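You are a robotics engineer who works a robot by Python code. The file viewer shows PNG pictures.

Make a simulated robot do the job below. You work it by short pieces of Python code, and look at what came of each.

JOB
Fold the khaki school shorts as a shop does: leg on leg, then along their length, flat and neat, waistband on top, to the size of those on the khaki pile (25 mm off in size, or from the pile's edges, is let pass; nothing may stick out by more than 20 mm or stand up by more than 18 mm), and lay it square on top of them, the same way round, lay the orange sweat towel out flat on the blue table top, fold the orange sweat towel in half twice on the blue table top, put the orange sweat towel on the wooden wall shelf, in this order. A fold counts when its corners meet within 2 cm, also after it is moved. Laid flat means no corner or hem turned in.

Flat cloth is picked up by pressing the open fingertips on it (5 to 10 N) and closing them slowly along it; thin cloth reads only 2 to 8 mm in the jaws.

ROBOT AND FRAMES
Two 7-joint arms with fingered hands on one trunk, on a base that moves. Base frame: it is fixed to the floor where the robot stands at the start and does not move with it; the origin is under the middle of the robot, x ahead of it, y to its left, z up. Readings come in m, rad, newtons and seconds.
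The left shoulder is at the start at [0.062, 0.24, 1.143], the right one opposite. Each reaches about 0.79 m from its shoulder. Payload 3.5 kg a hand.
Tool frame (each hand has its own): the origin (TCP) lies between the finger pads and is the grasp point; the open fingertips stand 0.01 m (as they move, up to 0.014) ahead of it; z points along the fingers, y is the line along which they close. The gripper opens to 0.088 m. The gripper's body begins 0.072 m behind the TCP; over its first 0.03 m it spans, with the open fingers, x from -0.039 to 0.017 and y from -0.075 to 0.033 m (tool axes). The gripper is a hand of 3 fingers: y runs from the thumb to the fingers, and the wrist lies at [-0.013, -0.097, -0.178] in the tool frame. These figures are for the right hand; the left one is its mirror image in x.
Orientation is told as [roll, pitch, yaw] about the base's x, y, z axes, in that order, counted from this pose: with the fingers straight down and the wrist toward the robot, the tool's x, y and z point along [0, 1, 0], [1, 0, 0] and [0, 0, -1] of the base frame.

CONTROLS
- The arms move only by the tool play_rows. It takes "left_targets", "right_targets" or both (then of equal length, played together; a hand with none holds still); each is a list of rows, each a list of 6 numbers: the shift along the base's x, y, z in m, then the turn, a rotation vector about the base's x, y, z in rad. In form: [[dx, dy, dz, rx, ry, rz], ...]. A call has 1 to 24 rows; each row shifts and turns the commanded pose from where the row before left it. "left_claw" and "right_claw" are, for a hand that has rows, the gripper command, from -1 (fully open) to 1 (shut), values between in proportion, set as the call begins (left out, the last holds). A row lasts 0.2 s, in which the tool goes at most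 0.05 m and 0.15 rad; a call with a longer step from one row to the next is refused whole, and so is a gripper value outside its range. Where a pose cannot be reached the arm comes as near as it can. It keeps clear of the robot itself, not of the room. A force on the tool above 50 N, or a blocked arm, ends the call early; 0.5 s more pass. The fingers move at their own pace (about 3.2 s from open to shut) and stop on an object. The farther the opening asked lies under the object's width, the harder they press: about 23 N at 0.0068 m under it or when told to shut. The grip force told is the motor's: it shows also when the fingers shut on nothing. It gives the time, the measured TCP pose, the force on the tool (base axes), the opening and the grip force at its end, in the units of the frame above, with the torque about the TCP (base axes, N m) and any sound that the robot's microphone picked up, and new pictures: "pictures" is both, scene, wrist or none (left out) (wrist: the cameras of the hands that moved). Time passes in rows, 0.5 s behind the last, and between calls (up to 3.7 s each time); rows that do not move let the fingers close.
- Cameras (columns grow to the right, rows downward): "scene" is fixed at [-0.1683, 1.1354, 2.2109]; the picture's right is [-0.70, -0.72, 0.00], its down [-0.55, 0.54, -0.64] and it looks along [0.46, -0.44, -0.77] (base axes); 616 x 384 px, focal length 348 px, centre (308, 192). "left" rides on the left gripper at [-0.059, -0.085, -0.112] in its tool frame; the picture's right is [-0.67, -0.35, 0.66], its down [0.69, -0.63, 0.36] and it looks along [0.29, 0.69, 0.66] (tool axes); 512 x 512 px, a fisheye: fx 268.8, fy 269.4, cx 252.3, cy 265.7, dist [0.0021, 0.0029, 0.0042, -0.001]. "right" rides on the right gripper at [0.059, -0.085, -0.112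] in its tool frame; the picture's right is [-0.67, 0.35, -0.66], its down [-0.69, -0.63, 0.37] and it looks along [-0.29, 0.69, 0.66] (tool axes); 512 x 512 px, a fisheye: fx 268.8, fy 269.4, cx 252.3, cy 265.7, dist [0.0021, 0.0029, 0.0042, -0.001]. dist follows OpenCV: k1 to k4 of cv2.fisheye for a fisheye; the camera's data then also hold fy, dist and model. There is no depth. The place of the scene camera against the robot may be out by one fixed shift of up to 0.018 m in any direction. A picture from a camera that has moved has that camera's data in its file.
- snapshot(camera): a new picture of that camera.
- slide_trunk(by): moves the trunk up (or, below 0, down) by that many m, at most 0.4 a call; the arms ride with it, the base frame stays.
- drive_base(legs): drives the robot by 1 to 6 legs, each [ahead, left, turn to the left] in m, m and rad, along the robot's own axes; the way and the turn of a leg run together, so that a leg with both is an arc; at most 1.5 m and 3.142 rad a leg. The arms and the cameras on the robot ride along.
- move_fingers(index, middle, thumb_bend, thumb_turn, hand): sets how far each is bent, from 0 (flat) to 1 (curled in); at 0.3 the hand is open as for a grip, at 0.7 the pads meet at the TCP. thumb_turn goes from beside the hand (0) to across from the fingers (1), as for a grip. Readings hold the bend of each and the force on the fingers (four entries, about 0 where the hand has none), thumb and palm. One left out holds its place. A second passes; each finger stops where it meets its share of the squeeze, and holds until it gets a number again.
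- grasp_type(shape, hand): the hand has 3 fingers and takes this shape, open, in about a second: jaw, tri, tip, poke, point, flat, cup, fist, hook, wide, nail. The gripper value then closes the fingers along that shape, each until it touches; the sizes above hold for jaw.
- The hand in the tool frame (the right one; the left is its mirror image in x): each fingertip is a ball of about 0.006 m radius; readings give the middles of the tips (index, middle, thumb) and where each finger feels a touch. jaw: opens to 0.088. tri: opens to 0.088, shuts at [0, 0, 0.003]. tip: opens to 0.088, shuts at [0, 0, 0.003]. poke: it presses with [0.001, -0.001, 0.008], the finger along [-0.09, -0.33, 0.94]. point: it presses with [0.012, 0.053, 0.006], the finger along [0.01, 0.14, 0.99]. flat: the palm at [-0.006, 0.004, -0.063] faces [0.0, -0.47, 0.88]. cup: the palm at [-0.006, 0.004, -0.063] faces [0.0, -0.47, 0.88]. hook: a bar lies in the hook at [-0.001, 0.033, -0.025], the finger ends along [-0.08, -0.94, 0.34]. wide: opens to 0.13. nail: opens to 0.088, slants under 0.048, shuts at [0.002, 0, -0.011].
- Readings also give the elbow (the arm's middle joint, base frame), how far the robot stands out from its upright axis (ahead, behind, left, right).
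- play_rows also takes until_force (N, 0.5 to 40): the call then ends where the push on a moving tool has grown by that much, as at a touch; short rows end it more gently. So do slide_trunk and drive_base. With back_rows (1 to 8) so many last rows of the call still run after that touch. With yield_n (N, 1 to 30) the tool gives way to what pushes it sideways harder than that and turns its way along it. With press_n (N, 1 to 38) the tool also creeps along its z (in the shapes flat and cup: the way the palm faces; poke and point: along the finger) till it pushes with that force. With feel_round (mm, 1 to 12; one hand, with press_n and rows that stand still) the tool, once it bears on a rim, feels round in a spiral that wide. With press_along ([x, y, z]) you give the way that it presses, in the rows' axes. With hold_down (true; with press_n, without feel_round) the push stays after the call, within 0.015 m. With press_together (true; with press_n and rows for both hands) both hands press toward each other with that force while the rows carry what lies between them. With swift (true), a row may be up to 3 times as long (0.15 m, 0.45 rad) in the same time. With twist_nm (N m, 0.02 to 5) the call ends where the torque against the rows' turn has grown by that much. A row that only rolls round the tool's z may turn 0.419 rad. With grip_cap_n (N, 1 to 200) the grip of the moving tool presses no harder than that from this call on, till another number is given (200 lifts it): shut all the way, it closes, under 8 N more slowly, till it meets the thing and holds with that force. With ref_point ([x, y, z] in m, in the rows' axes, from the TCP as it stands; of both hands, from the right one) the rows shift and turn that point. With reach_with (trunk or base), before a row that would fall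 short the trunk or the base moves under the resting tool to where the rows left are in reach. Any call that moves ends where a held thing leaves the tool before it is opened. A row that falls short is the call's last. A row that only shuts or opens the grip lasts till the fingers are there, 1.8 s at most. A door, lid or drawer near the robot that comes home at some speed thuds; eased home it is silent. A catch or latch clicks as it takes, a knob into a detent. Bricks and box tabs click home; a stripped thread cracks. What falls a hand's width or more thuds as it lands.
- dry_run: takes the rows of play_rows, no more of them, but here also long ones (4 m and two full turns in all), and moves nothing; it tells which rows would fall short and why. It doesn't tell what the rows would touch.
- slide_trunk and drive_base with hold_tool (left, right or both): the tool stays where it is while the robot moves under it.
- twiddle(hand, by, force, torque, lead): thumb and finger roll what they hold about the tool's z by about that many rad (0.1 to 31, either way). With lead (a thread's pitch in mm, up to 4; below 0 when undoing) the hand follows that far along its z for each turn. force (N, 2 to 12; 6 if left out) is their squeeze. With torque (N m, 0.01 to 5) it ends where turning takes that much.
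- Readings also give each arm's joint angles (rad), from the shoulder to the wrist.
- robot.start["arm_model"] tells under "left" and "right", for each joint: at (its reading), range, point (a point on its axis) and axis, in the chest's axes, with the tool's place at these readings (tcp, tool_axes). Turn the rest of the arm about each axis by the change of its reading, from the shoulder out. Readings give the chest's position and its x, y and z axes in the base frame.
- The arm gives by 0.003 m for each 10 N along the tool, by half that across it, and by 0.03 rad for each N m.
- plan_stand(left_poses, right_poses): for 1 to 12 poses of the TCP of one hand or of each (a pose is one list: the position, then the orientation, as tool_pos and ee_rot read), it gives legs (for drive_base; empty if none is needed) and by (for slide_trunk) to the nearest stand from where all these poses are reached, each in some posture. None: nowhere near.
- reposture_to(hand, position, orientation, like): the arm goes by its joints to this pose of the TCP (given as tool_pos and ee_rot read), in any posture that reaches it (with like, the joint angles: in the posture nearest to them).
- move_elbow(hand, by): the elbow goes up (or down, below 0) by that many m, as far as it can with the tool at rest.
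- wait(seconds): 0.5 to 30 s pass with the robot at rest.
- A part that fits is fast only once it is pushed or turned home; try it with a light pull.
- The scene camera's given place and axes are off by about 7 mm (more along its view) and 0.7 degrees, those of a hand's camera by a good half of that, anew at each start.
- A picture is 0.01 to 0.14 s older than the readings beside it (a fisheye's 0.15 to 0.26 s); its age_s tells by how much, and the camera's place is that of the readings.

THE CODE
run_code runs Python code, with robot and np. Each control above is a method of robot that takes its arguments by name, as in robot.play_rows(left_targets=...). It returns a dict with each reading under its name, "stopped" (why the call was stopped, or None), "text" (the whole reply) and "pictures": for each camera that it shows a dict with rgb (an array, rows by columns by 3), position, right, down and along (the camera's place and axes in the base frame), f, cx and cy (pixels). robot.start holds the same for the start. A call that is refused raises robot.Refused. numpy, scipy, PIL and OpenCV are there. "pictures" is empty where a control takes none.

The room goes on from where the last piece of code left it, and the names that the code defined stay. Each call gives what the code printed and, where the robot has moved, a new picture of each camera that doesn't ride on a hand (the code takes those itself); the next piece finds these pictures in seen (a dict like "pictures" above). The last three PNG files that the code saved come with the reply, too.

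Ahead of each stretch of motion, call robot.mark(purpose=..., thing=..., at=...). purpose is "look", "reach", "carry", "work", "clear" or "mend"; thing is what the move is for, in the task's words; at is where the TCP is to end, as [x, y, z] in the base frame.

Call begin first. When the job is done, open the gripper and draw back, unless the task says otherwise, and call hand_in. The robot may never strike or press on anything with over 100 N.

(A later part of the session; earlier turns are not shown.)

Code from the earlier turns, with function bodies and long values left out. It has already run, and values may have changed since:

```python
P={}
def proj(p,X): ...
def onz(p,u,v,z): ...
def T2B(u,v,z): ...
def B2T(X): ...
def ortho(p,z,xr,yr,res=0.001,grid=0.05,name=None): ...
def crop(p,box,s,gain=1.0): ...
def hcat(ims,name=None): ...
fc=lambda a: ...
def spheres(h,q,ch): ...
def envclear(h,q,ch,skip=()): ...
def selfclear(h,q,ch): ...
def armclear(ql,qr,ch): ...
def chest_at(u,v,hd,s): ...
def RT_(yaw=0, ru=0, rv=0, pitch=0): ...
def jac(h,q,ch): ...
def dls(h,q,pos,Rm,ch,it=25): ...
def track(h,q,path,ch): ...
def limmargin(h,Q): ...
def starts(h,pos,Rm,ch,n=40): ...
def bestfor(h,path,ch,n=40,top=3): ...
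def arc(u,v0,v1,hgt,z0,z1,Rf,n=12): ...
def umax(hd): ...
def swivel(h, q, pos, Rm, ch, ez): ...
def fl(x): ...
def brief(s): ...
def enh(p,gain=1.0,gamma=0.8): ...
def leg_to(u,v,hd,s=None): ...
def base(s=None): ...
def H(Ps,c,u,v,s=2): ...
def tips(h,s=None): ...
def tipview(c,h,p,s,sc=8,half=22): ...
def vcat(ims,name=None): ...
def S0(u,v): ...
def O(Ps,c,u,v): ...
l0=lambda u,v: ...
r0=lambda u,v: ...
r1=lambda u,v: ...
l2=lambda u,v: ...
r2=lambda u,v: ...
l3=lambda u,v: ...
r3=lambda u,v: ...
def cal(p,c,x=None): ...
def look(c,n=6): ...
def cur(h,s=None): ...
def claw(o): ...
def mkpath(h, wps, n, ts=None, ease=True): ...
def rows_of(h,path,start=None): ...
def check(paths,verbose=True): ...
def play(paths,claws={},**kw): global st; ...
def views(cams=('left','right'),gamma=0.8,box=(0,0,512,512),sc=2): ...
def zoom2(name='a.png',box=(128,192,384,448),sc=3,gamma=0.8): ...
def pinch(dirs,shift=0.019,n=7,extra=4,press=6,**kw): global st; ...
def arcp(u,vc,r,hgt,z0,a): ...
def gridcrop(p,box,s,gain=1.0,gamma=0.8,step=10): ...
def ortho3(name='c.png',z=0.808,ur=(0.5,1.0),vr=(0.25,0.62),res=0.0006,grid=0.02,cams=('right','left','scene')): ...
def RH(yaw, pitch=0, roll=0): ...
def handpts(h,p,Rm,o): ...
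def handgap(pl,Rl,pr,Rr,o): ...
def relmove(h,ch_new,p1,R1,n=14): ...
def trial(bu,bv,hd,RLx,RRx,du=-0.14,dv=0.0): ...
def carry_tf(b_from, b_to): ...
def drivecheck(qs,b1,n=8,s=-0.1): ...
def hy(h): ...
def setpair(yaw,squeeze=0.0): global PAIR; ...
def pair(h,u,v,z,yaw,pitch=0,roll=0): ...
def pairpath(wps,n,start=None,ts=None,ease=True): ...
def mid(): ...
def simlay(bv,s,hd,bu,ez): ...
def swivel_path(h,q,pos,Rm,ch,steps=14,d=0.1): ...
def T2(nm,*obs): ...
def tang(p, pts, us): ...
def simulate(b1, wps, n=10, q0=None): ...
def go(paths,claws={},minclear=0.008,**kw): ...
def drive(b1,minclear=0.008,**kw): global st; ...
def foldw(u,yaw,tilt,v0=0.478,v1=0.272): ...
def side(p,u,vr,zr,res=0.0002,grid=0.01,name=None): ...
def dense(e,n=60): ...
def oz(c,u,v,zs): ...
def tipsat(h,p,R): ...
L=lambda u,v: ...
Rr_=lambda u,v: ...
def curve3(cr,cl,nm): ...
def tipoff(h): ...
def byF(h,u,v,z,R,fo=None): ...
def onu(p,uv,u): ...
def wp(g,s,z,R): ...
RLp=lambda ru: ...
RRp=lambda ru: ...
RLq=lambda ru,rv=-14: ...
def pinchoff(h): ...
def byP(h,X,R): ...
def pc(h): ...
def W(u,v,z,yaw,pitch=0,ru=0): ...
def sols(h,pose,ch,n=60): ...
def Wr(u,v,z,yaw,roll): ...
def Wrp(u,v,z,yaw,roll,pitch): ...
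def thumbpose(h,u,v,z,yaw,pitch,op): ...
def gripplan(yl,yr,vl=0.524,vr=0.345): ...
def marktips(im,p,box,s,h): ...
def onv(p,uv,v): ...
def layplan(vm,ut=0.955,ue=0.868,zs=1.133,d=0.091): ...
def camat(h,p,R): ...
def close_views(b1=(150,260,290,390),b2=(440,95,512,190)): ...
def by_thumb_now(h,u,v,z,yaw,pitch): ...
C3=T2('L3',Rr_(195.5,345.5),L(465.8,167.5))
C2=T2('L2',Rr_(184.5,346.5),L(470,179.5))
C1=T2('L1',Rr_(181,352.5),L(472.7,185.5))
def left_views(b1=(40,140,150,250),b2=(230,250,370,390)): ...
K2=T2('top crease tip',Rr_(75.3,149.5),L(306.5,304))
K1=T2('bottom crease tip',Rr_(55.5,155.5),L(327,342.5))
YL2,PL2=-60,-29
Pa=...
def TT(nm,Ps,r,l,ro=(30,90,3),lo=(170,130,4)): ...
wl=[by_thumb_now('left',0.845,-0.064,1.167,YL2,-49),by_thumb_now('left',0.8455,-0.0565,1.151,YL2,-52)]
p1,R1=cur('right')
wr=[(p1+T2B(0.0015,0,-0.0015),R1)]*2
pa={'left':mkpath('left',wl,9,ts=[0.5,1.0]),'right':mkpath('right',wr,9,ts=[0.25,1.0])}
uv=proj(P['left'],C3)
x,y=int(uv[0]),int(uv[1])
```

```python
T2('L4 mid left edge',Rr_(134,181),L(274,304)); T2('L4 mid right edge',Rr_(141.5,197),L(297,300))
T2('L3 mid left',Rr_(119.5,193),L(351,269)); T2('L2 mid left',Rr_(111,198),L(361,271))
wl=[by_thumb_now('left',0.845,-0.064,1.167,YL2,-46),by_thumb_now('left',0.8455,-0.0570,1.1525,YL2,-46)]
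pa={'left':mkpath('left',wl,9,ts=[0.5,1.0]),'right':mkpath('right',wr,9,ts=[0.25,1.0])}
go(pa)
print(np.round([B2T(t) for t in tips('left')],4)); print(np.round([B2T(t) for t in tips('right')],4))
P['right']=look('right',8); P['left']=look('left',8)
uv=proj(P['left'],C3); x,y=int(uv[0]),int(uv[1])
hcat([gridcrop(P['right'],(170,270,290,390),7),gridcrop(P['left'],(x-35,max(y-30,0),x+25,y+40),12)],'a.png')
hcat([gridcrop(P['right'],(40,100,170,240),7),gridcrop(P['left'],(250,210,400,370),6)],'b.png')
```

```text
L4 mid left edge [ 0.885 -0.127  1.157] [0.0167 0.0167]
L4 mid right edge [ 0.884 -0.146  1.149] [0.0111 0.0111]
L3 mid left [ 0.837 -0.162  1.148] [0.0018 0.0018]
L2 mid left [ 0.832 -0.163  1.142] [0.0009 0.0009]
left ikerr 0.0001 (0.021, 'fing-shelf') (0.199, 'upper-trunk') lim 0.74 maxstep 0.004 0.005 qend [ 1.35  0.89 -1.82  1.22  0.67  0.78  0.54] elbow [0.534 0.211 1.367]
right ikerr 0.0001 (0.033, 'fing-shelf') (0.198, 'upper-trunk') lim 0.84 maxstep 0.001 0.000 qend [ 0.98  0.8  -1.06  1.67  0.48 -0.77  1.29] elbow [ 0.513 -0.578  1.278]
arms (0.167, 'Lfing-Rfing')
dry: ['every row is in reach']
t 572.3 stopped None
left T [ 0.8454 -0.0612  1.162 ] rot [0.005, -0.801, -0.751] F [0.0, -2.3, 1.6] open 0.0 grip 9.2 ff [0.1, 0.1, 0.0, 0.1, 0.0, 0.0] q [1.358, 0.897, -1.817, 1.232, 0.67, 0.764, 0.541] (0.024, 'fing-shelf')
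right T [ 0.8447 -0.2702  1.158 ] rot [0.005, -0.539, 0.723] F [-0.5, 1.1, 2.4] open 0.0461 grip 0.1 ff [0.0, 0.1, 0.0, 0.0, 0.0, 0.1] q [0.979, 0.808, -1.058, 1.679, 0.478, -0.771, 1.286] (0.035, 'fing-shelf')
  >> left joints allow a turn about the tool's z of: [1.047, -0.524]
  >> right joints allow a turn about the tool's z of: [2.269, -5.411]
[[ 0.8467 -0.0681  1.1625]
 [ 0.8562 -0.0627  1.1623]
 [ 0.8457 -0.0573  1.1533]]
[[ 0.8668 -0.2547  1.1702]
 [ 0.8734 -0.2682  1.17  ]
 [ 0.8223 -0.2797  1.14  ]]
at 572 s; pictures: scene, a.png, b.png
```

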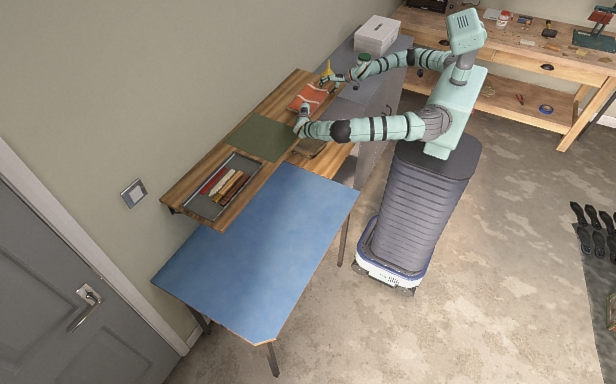

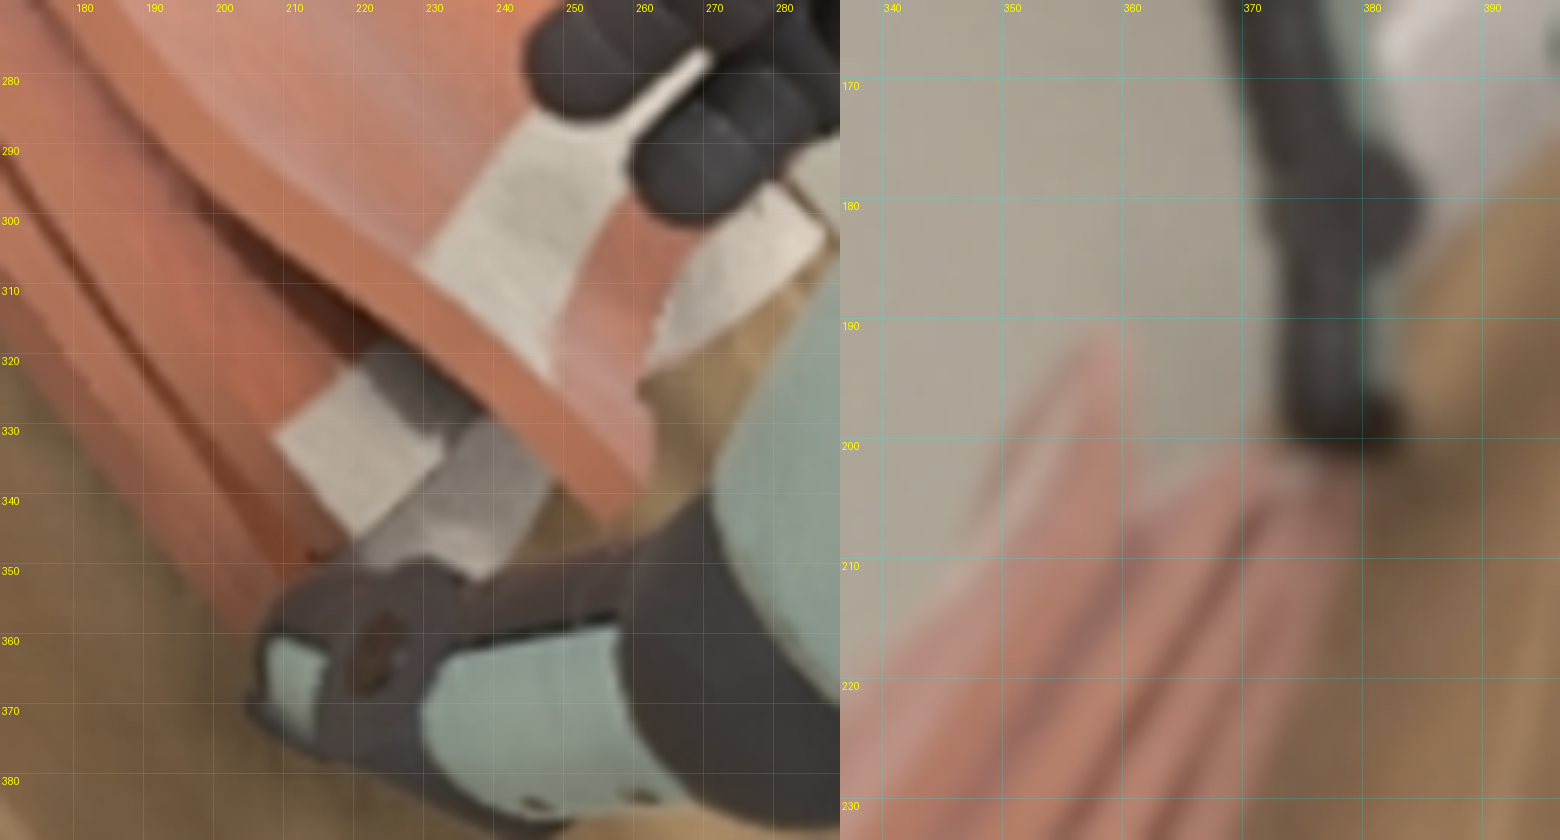

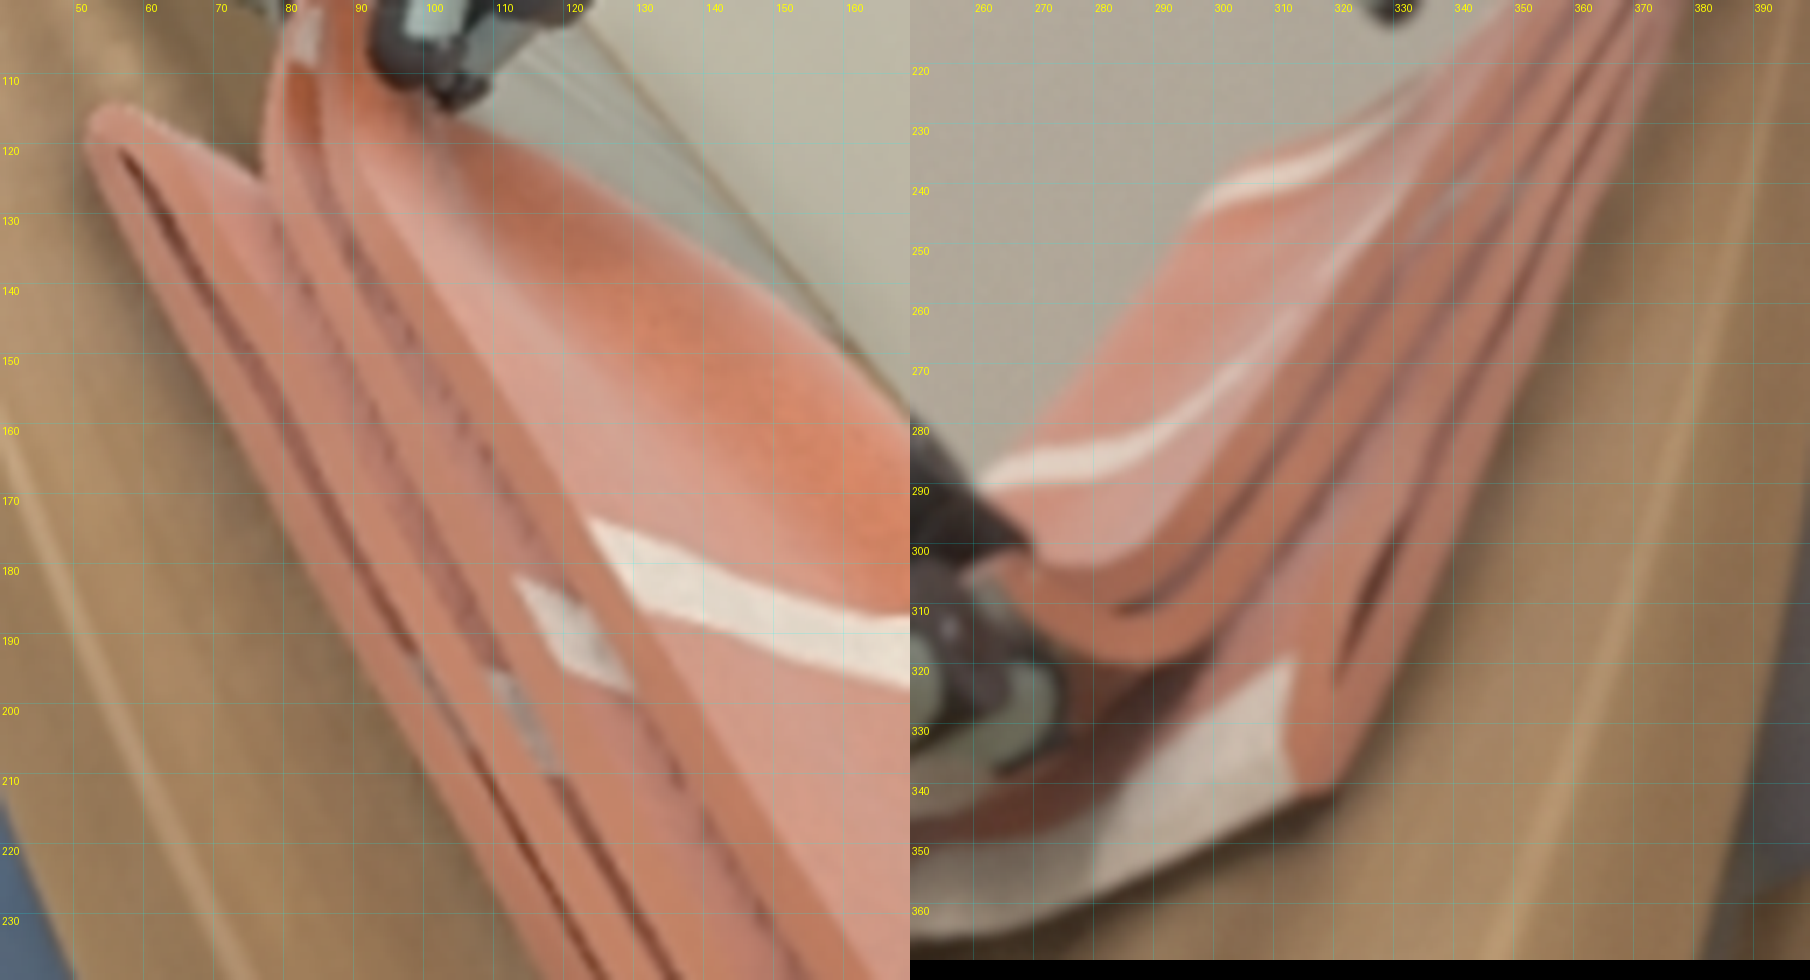

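```python
C4=T2('L4 corner',Rr_(259.5,342),L(360,192.5))
oz('right',220.5,346,(1.146,1.148)); oz('right',248,339,(1.141,1.143)); oz('right',238,352,(1.141,1.143))
T2('bottom crease',Rr_(54,116.5),L(317,339))
T2('L4 mid left',Rr_(123,173),L(322,255)); T2('L3 mid left',Rr_(112.5,181.5),L(333,249)); T2('L2 mid left',Rr_(108.5,195),L(345,246.5))
print(np.round(B2T(onu(P['right'],(108.5,195),0.830)),4),np.round(B2T(onu(P['right'],(112.5,181.5),0.833)),4),np.round(B2T(onu(P['right'],(123,173),0.840)),4))
```

```text
L4 corner [ 0.837 -0.286  1.159] [0.0005 0.0005]
right (220.5, 346) [(np.float64(0.8271), np.float64(-0.2746), np.float64(1.146)), (np.float64(0.8234), np.float64(-0.2744), np.float64(1.148))]
right (248, 339) [(np.float64(0.8714), np.float64(-0.2837), np.float64(1.141)), (np.float64(0.8667), np.float64(-0.2833), np.float64(1.143))]
right (238, 352) [(np.float64(0.848), np.float64(-0.2843), np.float64(1.141)), (np.float64(0.844), np.float64(-0.2838), np.float64(1.143))]
bottom crease [ 0.824 -0.058  1.134] [0.0012 0.0012]
L4 mid left [ 0.847 -0.146  1.151] [0.0006 0.0006]
L3 mid left [ 0.838 -0.152  1.147] [0.0022 0.0022]
L2 mid left [ 0.834 -0.161  1.141] [0.0017 0.0017]
[ 0.83   -0.1633  1.1415] [ 0.833  -0.156   1.1473] [ 0.84   -0.1523  1.1536]
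at 572 s; pictures: none, as the robot has not moved
```

```python
robot.mark(purpose='clear',thing='orange sweat towel',at=fl(T2B(0.815,-0.02,1.19)))
w=[thumbpose('left',0.8445,-0.056,1.150,YL2,-46,0.028)]
pa={'left':[cur('left')]*3+mkpath('left',w,5,ease=False)+w}
if go(pa,{'left':0.028}):
    P['right']=look('right',3); P['left']=look('left',3); Pa=dict(P)
    wl=[thumbpose('left',0.838,-0.043,1.148,YL2,-46,0.028),thumbpose('left',0.826,-0.028,1.150,YL2+4,-45,0.028),thumbpose('left',0.812,-0.022,1.165,YL2+14,-40,0.028),thumbpose('left',0.805,-0.030,1.185,YL2+26,-32,0.028)]
    p1,R1=cur('right'); wr=[(p1,R1),(p1,R1),(p1+T2B(-0.008,0,0.010),R1),thumbpose('right',0.790,-0.300,1.180,20,-30,0.046)]
    ts=[0.28,0.5,0.72,1.0]
    pa={'left':mkpath('left',wl,16,ts=ts),'right':mkpath('right',wr,16,ts=ts)}
    go(pa)
views()
P['scene']=look('scene',8); gridcrop(P['scene'],(275,60,345,130),12).save('c.png')
```

```text
left ikerr 0.0001 (0.022, 'fing-shelf') (0.198, 'upper-trunk') lim 0.74 maxstep 0.002 0.001 qend [ 1.37  0.87 -1.82  1.2   0.67  0.77  0.56] elbow [0.537 0.206 1.368]
arms (0.175, 'Lfing-Rfing')
dry: ['every row is in reach']
t 574.9 stopped None
left T [ 0.8506 -0.0661  1.1665] rot [0.005, -0.799, -0.749] F [1.1, 0.5, 1.9] open 0.029 grip 0.2 ff [0.0, 0.0, 0.0, 0.0, 0.1, 0.0] q [1.372, 0.881, -1.82, 1.215, 0.67, 0.757, 0.56] (0.029, 'fing-shelf')
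right T [ 0.8448 -0.2702  1.1579] rot [0.005, -0.539, 0.723] F [-0.5, 1.2, 2.3] open 0.0458 grip 0.1 ff [0.1, 0.0, 0.1, 0.0, 0.1, 0.1] q [0.979, 0.808, -1.058, 1.679, 0.476, -0.771, 1.286] (0.035, 'fing-shelf')
  >> left joints allow a turn about the tool's z of: [1.047, -0.349]
left ikerr 0.0004 (0.024, 'fing-shelf') (0.198, 'upper-trunk') lim 0.74 maxstep 0.008 0.073 qend [ 0.79  0.94 -0.74  1.78  0.96 -0.64  0.61] elbow [0.466 0.261 1.268]
right ikerr 0.0003 (0.033, 'fing-shelf') (0.199, 'upper-trunk') lim 0.63 maxstep 0.010 0.019 qend [ 0.98  0.91 -1.01  1.89  0.59 -1.    1.39] elbow [ 0.5   -0.605  1.297]
arms (0.174, 'Lfing-Rfing')
dry: ['every row is in reach']
t 578.7 stopped None
left T [ 0.8181 -0.0388  1.1983] rot [-0.002, -0.565, -0.281] F [0.1, 0.0, 0.6] open 0.029 grip 0.1 ff [0.0, 0.0, 0.1, 0.1, 0.0, 0.1] q [0.798, 0.946, -0.763, 1.791, 0.92, -0.639, 0.665] (0.077, 'fing-shelf')
right T [ 0.8124 -0.2915  1.1963] rot [0.002, -0.52, 0.649] F [1.1, 1.5, 0.3] open 0.0458 grip 0.0 ff [0.0, 0.1, 0.0, 0.0, 0.0, 0.1] q [0.974, 0.915, -0.997, 1.895, 0.593, -1.011, 1.389] (0.081, 'fing-shelf')
  >> left joints allow a turn about the tool's z of: [0.175, -2.269]
  >> right joints allow a turn about the tool's z of: [2.094, -0.698]
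at 579 s; pictures: scene, a.png, b.png, c.png
```

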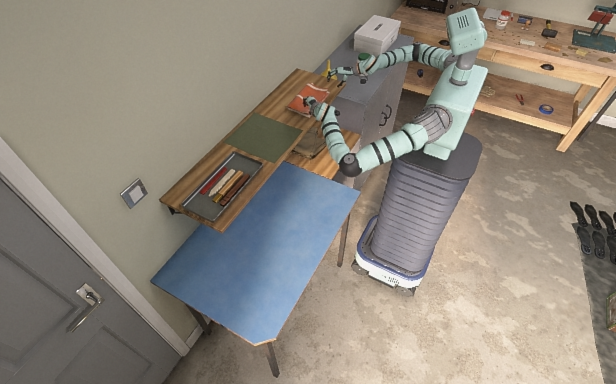

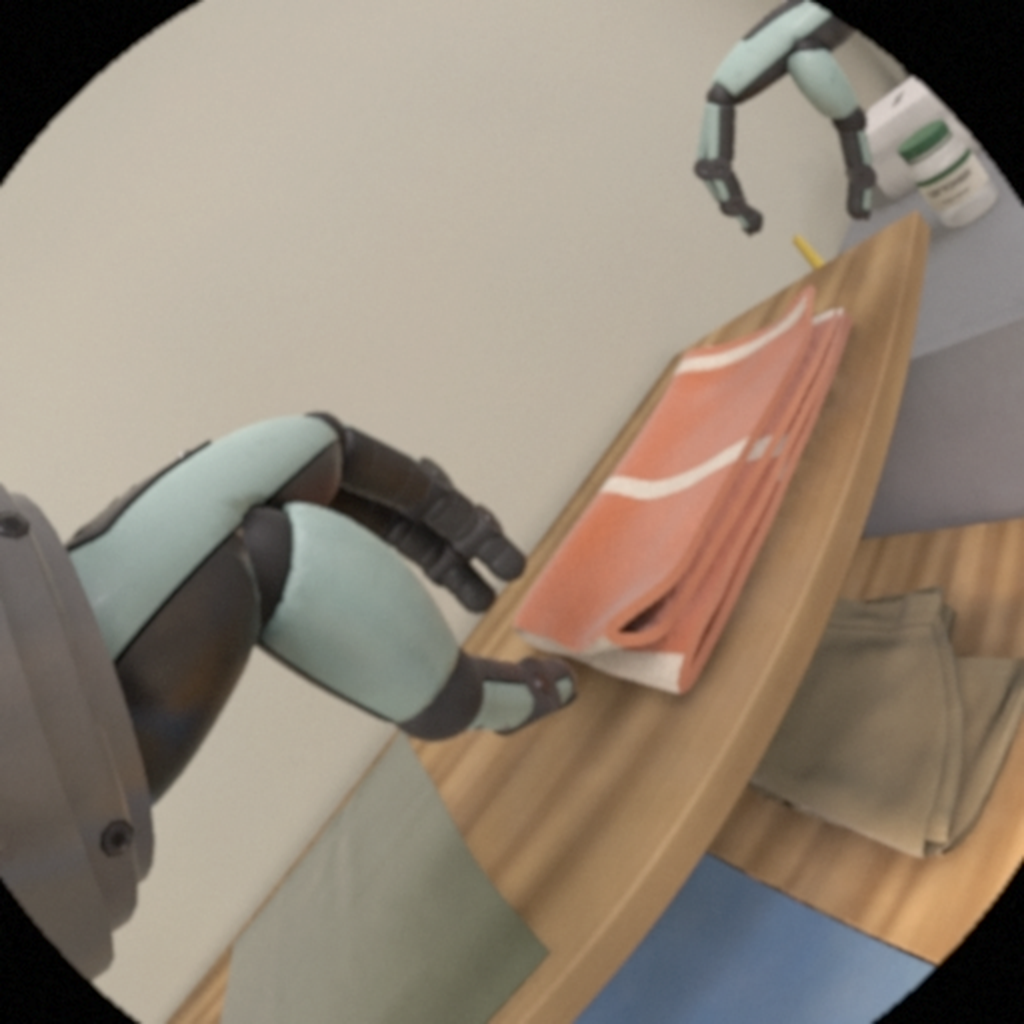

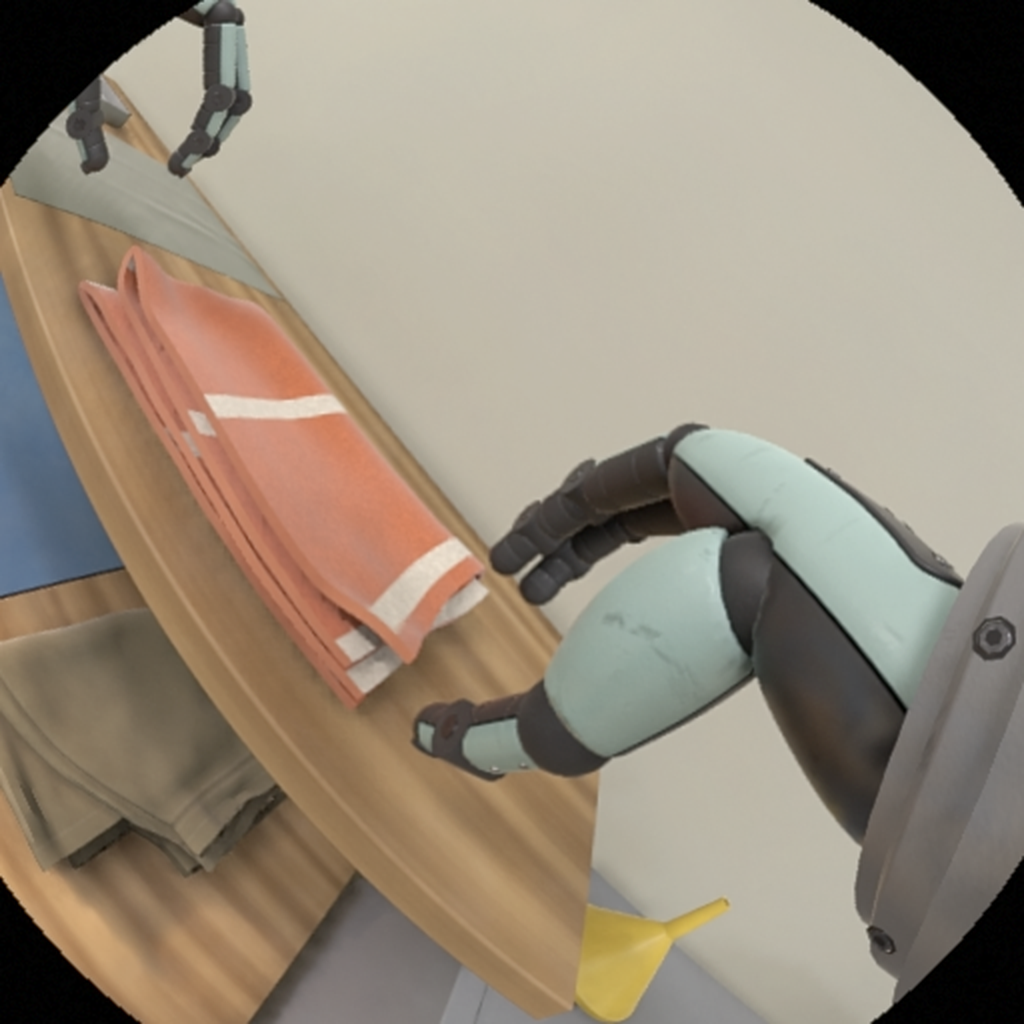

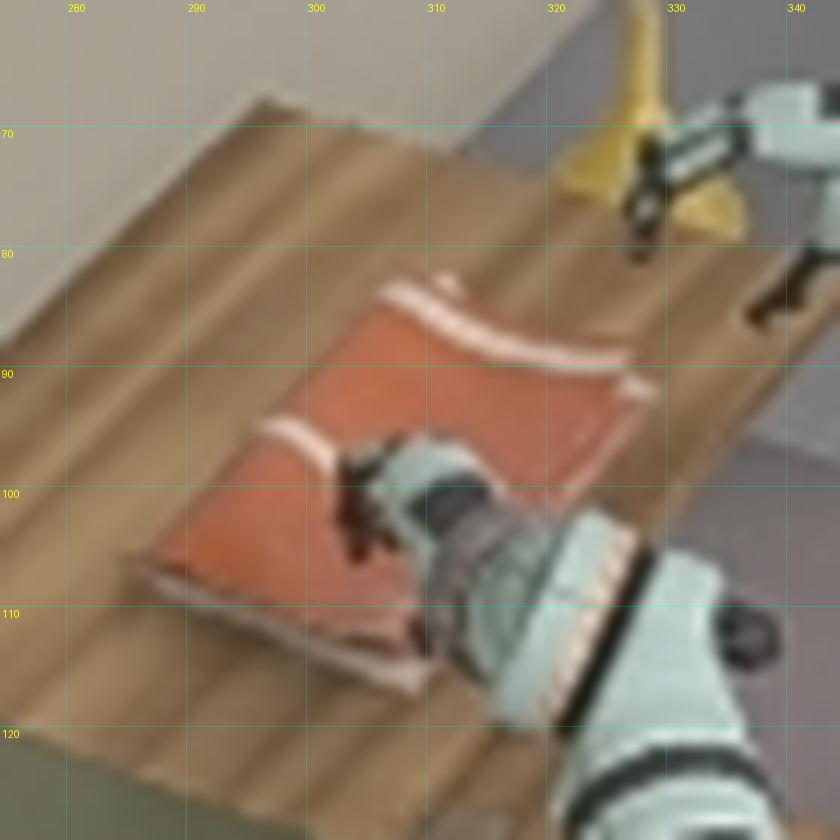

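```python
P['right']=look('right',12); P['left']=look('left',12)
hcat([gridcrop(P['right'],(155,295,220,360),13),gridcrop(P['left'],(385,135,435,185),17)],'a.png')
hcat([gridcrop(P['right'],(32,115,92,175),14),gridcrop(P['left'],(292,285,362,355),12)],'b.png')
```

```text
at 579 s; pictures: a.png, b.png
```

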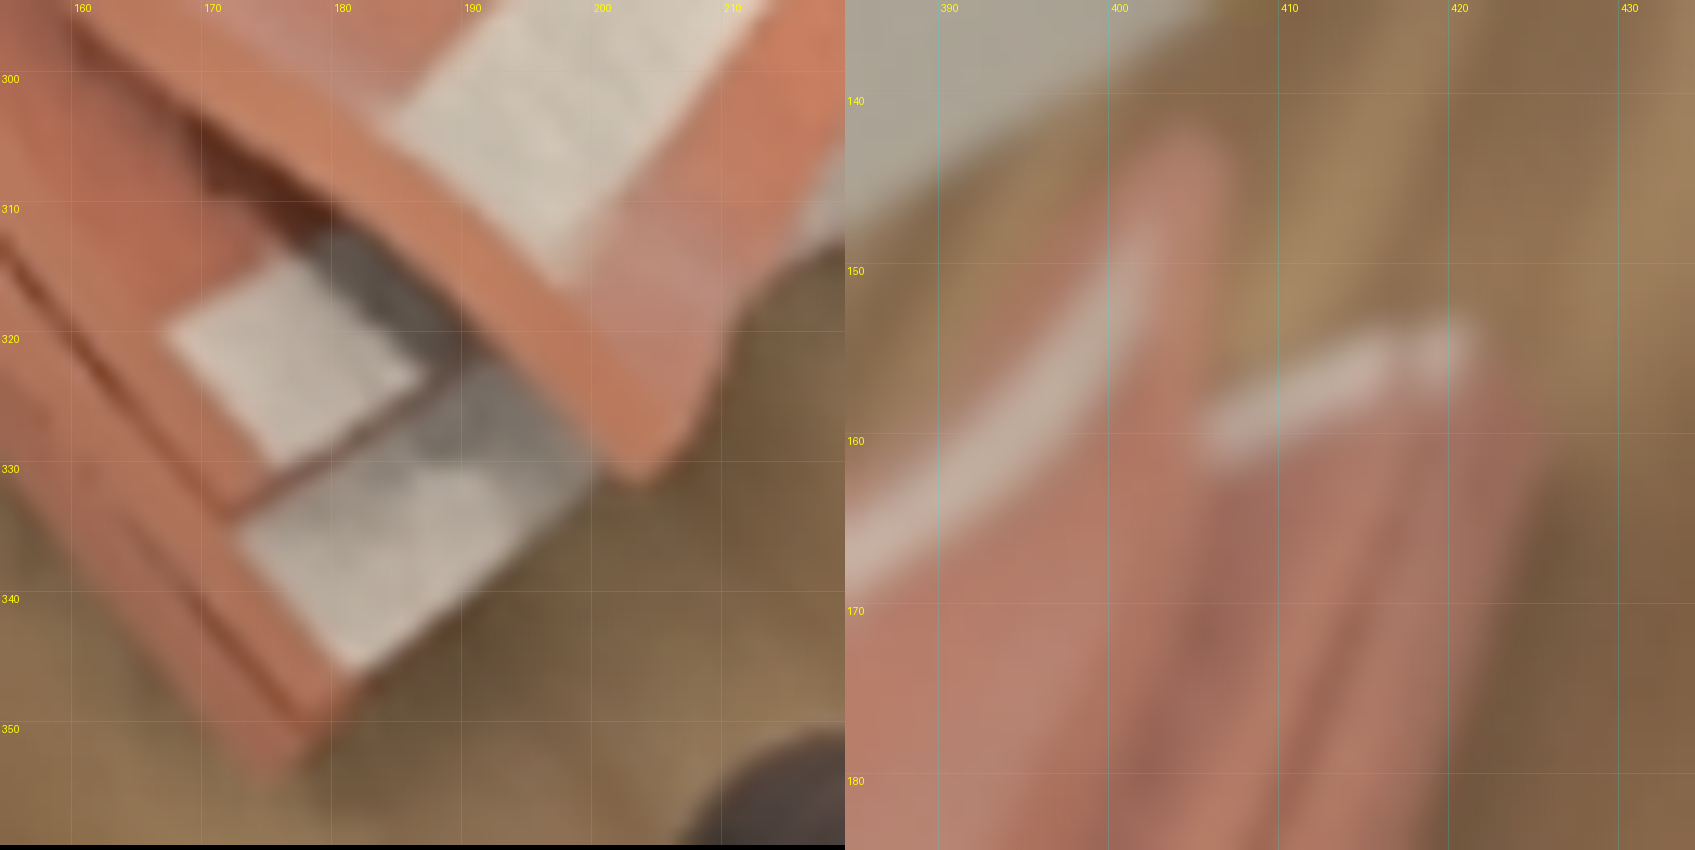

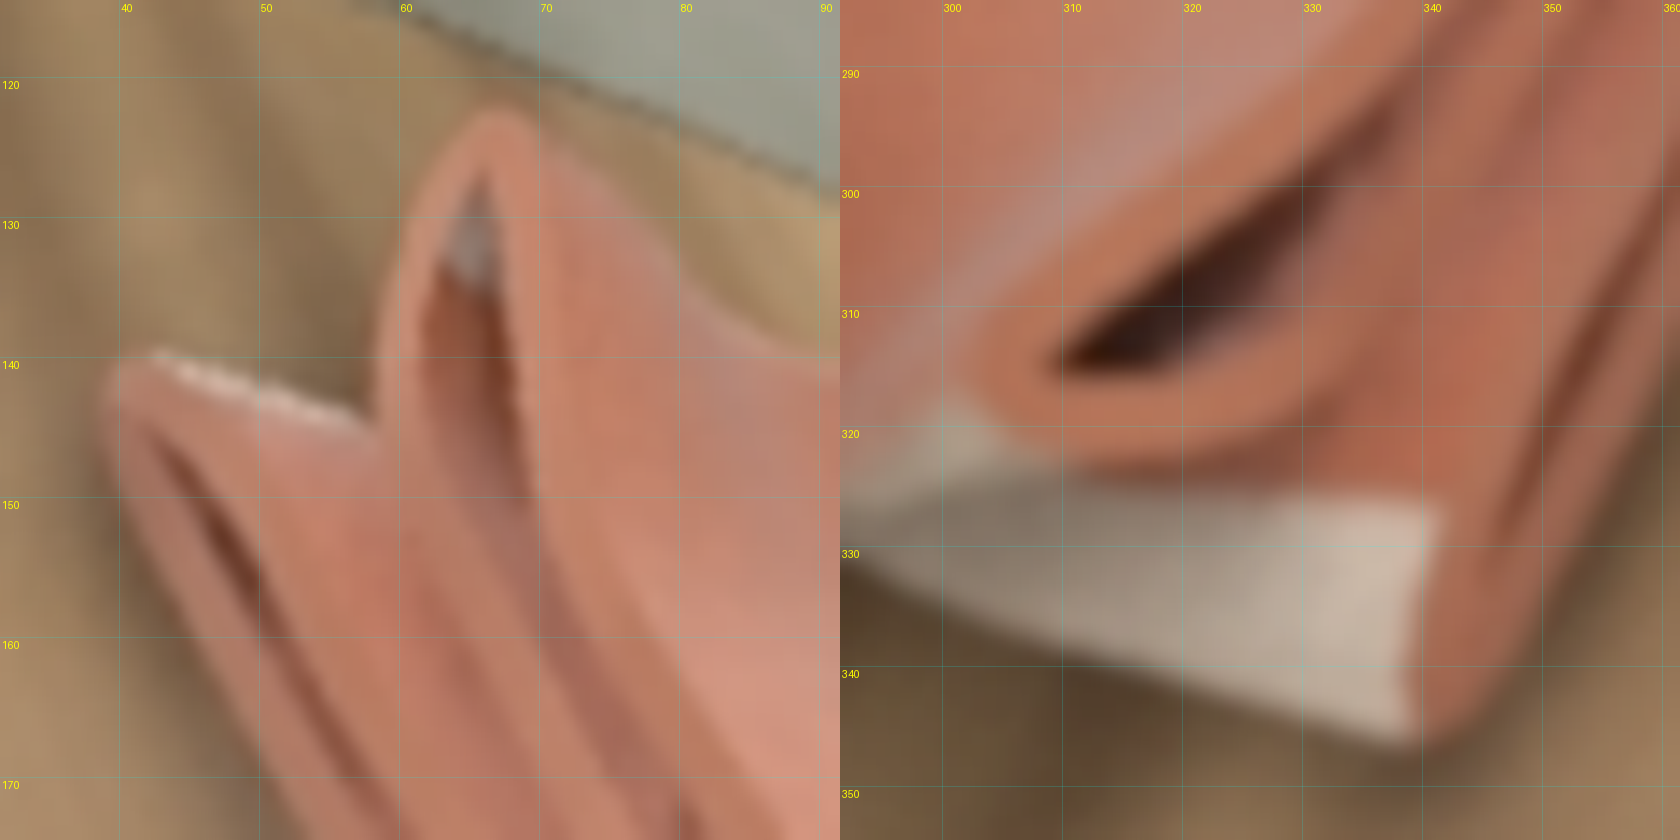

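```python
def report():
    Cs=[C1,C2,C3,C4]
    for i in range(4):
        for j in range(i+1,4): print('L%d-L%d plan %.4f 3d %.4f'%(i+1,j+1,np.linalg.norm((Cs[i]-Cs[j])[:2]),np.linalg.norm(Cs[i]-Cs[j])))
    print('crease plan %.4f 3d %.4f'%(np.linalg.norm((K1-K2)[:2]),np.linalg.norm(K1-K2)))
C4=T2('L4',Rr_(205.5,329.7),L(406,144))
C3=T2('L3',Rr_(174.3,332.3),L(417.5,155.3))
C2=T2('L2',Rr_(180.3,348.3),L(422,155.3))
C1=T2('L1',Rr_(176.5,353),L(424.7,160))
K2=T2('top crease',Rr_(66.7,124.5),L(305.5,316)); K1=T2('bottom crease',Rr_(40.3,142),L(341,343))
report()
```

```text
L4 [ 0.838 -0.285  1.16 ] [0.001 0.001]
L3 [ 0.828 -0.273  1.146] [0.0014 0.0014]
L2 [ 0.829 -0.284  1.14 ] [0.001 0.001]
L1 [ 0.831 -0.285  1.133] [0.0008 0.0008]
top crease [ 0.838 -0.061  1.162] [0.0006 0.0006]
bottom crease [ 0.823 -0.059  1.136] [0.0002 0.0002]
L1-L2 plan 0.0018 3d 0.0069
L1-L3 plan 0.0122 3d 0.0177
L1-L4 plan 0.0070 3d 0.0276
L2-L3 plan 0.0110 3d 0.0126
L2-L4 plan 0.0086 3d 0.0218
L3-L4 plan 0.0156 3d 0.0208
crease plan 0.0147 3d 0.0305
at 579 s; pictures: none, as the robot has not moved
```

```python
ol,orr=0.029,0.046
wl=[thumbpose('left',0.838,-0.062,1.188,-25,-31,ol),thumbpose('left',0.847,-0.0705,1.172,-25,-30,ol),thumbpose('left',0.8455,-0.0655,1.159,-25,-30,ol),thumbpose('left',0.8440,-0.0635,1.1470,-25,-30,ol)]
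wr=[thumbpose('right',0.832,-0.284,1.185,20,-30,orr),thumbpose('right',0.8445,-0.2785,1.170,20,-30,orr),thumbpose('right',0.8435,-0.2795,1.158,20,-30,orr),thumbpose('right',0.8425,-0.2800,1.1470,20,-30,orr)]
ts=[0.35,0.58,0.78,1.0]
pa={'left':mkpath('left',wl,17,ts=ts)+[wl[-1]]*3,'right':mkpath('right',wr,17,ts=ts)+[wr[-1]]*3}
robot.mark(purpose='work',thing='orange sweat towel',at=fl(wr[-1][0]))
if go(pa):
    print(np.round([B2T(t) for t in tips('left')],4)); print(np.round([B2T(t) for t in tips('right')],4))
    P['right']=look('right',3); P['left']=look('left',3)
    hcat([crop(enh(P['right']),(30,90,320,400),3),crop(enh(P['left']),(200,100,490,410),3)],'c.png')
    wl=[thumbpose('left',0.8445,-0.0645,1.158,-25,-30,ol),thumbpose('left',0.843,-0.064,1.178,-25,-30,ol),thumbpose('left',0.825,-0.050,1.190,-28,-31,ol),thumbpose('left',0.795,-0.030,1.190,-32,-32,ol)]
    wr=[thumbpose('right',0.8425,-0.280,1.157,20,-30,orr),thumbpose('right',0.841,-0.281,1.176,20,-30,orr),thumbpose('right',0.820,-0.292,1.187,20,-30,orr),thumbpose('right',0.785,-0.305,1.185,20,-30,orr)]
    ts=[0.32,0.55,0.75,1.0]
    robot.mark(purpose='clear',thing='orange sweat towel',at=fl(wr[-1][0]))
    go({'left':mkpath('left',wl,16,ts=ts),'right':mkpath('right',wr,16,ts=ts)})
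views()
```

```text
left ikerr 0.0003 (0.036, 'fing-shelf') (0.181, 'upper-trunk') lim 0.75 maxstep 0.008 0.030 qend [ 0.82  0.69 -0.75  1.59  0.68 -0.78  0.83] elbow [0.494 0.203 1.234]
right ikerr 0.0002 (0.04, 'fing-shelf') (0.193, 'upper-trunk') lim 0.65 maxstep 0.008 0.001 qend [ 1.02  0.75 -1.05  1.59  0.51 -0.84  1.3 ] elbow [ 0.523 -0.563  1.281]
arms (0.133, 'Lcam-Rcam')
dry: ['every row is in reach']
t 583.2 stopped None
left T [ 0.8585 -0.0717  1.1609] rot [0.0, -0.518, -0.134] F [-1.9, -0.6, 3.0] open 0.0281 grip 0.1 ff [0.1, 0.1, 0.0, 0.1, 0.0, 0.0] q [0.824, 0.696, -0.75, 1.604, 0.693, -0.799, 0.833] (0.04, 'fing-shelf')
right T [ 0.8652 -0.2724  1.1653] rot [-0.007, -0.529, 0.653] F [1.4, 0.6, 2.9] open 0.0452 grip 0.2 ff [0.0, 0.0, 0.0, 0.0, 0.0, 0.0] q [1.018, 0.757, -1.045, 1.606, 0.508, -0.848, 1.306] (0.043, 'fing-shelf')
  >> left_mean force: [-2.04, -0.43, 2.86]
  >> right_mean force: [1.2, 0.28, 2.75]
  >> left joints allow a turn about the tool's z of: [0.349, -2.094]
  >> right joints allow a turn about the tool's z of: [2.269, -2.269]
[[ 0.8731 -0.0839  1.1685]
 [ 0.8799 -0.0722  1.1679]
 [ 0.844  -0.0652  1.1491]]
[[ 0.8885 -0.2585  1.1772]
 [ 0.8941 -0.2725  1.1772]
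 [ 0.8433 -0.2804  1.1488]]
left ikerr 0.0004 (0.037, 'fing-shelf') (0.181, 'upper-trunk') lim 0.67 maxstep 0.012 0.022 qend [ 0.77  0.94 -0.72  1.84  0.89 -0.71  0.73] elbow [0.461 0.264 1.266]
right ikerr 0.0003 (0.041, 'fing-shelf') (0.193, 'upper-trunk') lim 0.60 maxstep 0.012 0.002 qend [ 0.98  0.94 -1.    1.91  0.61 -1.01  1.39] elbow [ 0.496 -0.611  1.3  ]
arms (0.14, 'Lcam-Rcam')
dry: ['every row is in reach']
t 586.9 stopped None
left T [ 0.809  -0.0386  1.2032] rot [0.002, -0.566, -0.26] F [1.9, 0.7, -0.5] open 0.0299 grip 0.0 ff [0.0, 0.0, 0.1, 0.0, 0.0, 0.0] q [0.763, 0.941, -0.716, 1.847, 0.881, -0.709, 0.726] (0.084, 'fing-shelf')
right T [ 0.8078 -0.2975  1.2023] rot [0.004, -0.525, 0.648] F [0.1, 2.2, 0.8] open 0.0458 grip 0.0 ff [0.0, 0.1, 0.1, 0.0, 0.1, 0.0] q [0.977, 0.948, -1.0, 1.925, 0.602, -1.009, 1.403] (0.087, 'fing-shelf')
  >> left joints allow a turn about the tool's z of: [0.175, -2.094]
  >> right joints allow a turn about the tool's z of: [2.094, -0.698]
at 587 s; pictures: scene, c.png, a.png, b.png
```

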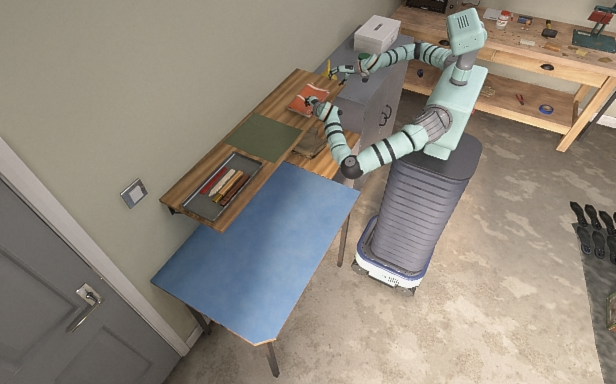

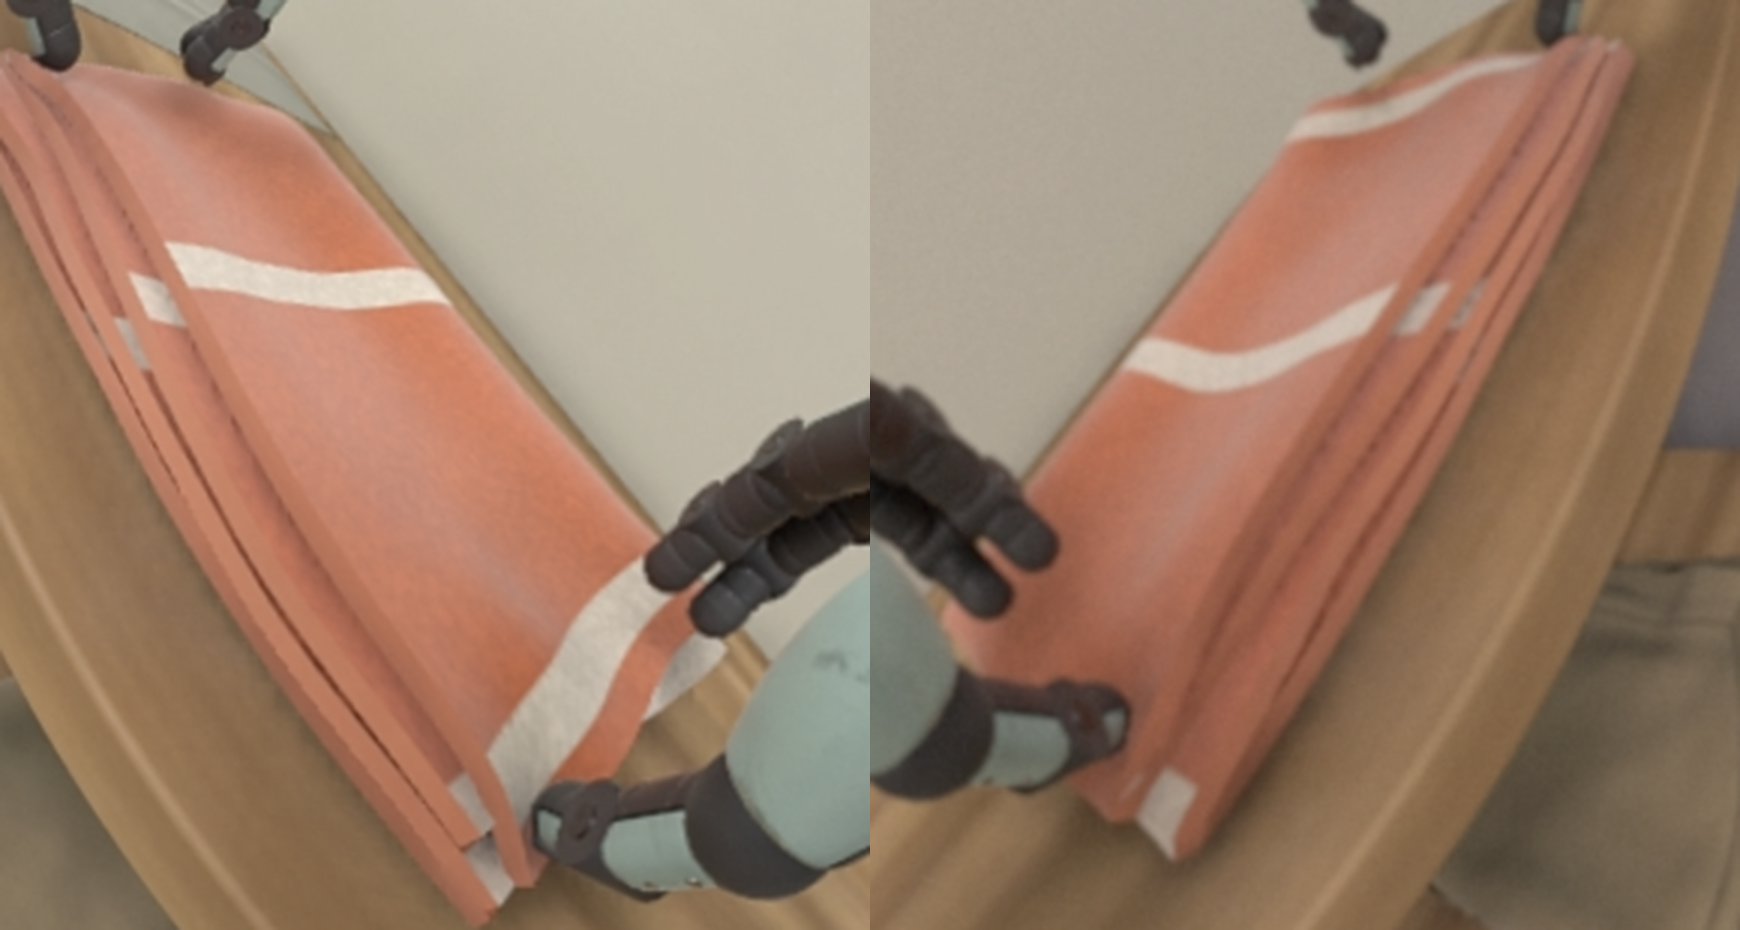

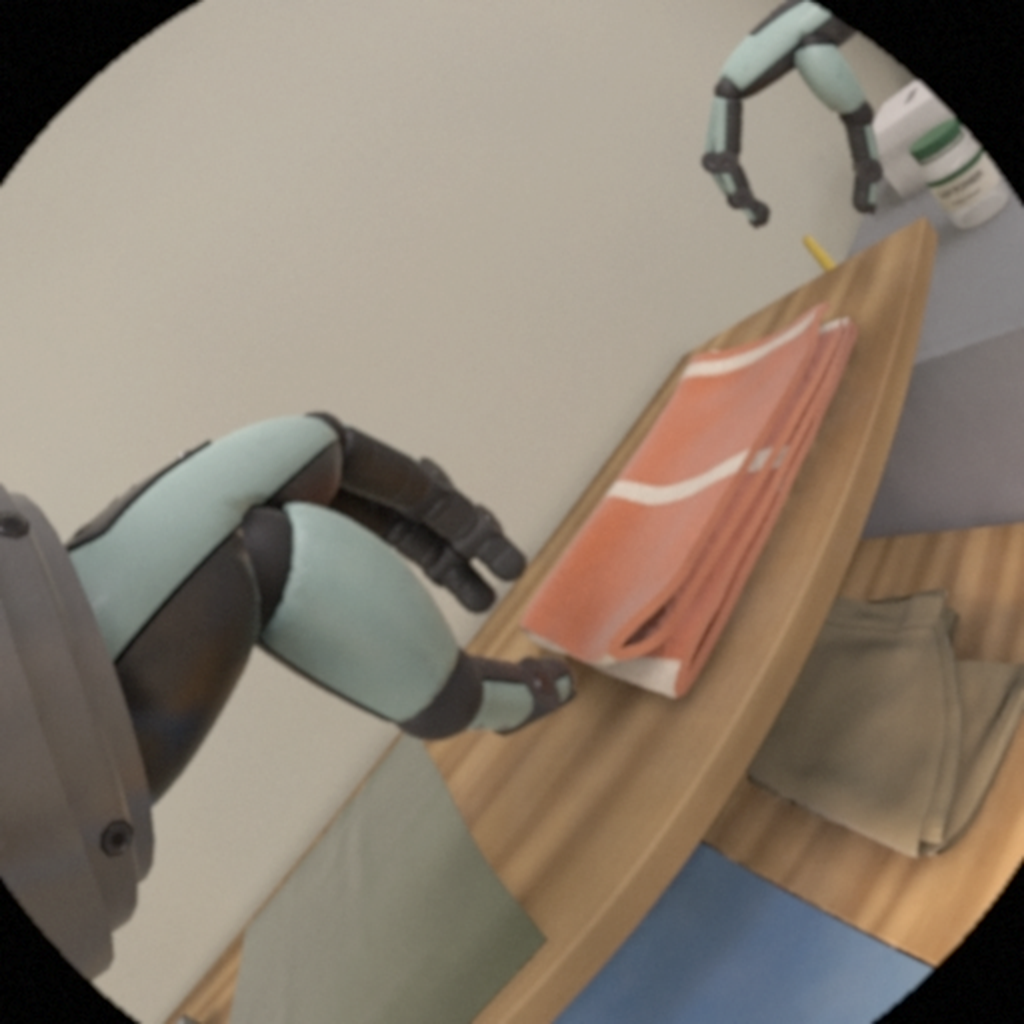

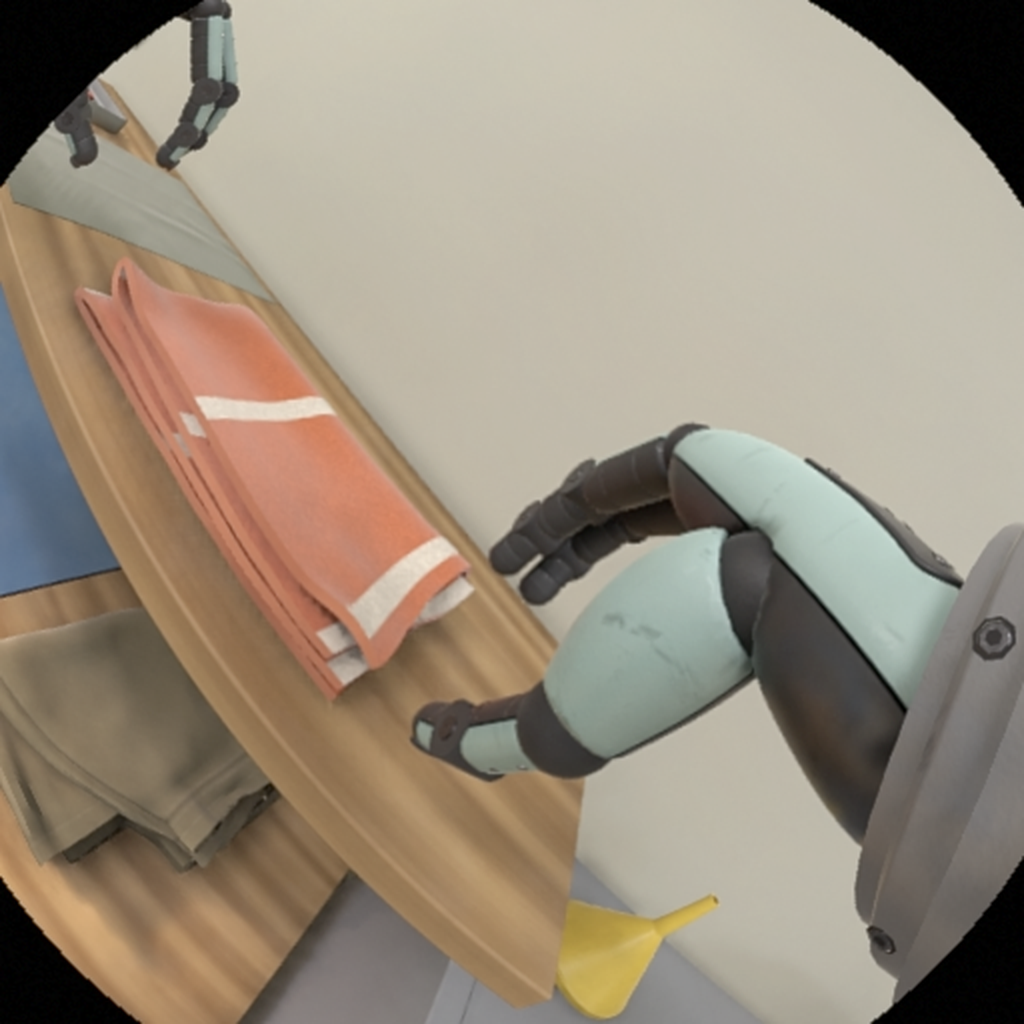

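```python
P['right']=look('right',12); P['left']=look('left',12)
hcat([gridcrop(P['right'],(145,292,210,357),13),gridcrop(P['left'],(390,140,440,190),17)],'a.png')
hcat([gridcrop(P['right'],(30,120,90,180),14),gridcrop(P['left'],(292,288,362,358),12)],'b.png')
P['scene']=look('scene',8)
hcat([ortho(enh(P[c],1.15,0.7),0.845,(0.74,1.08),(-0.38,-0.04),res=0.0006,grid=0.02) for c in ('right','left','scene')],'c.png')
```

```text
at 587 s; pictures: a.png, b.png, c.png
```

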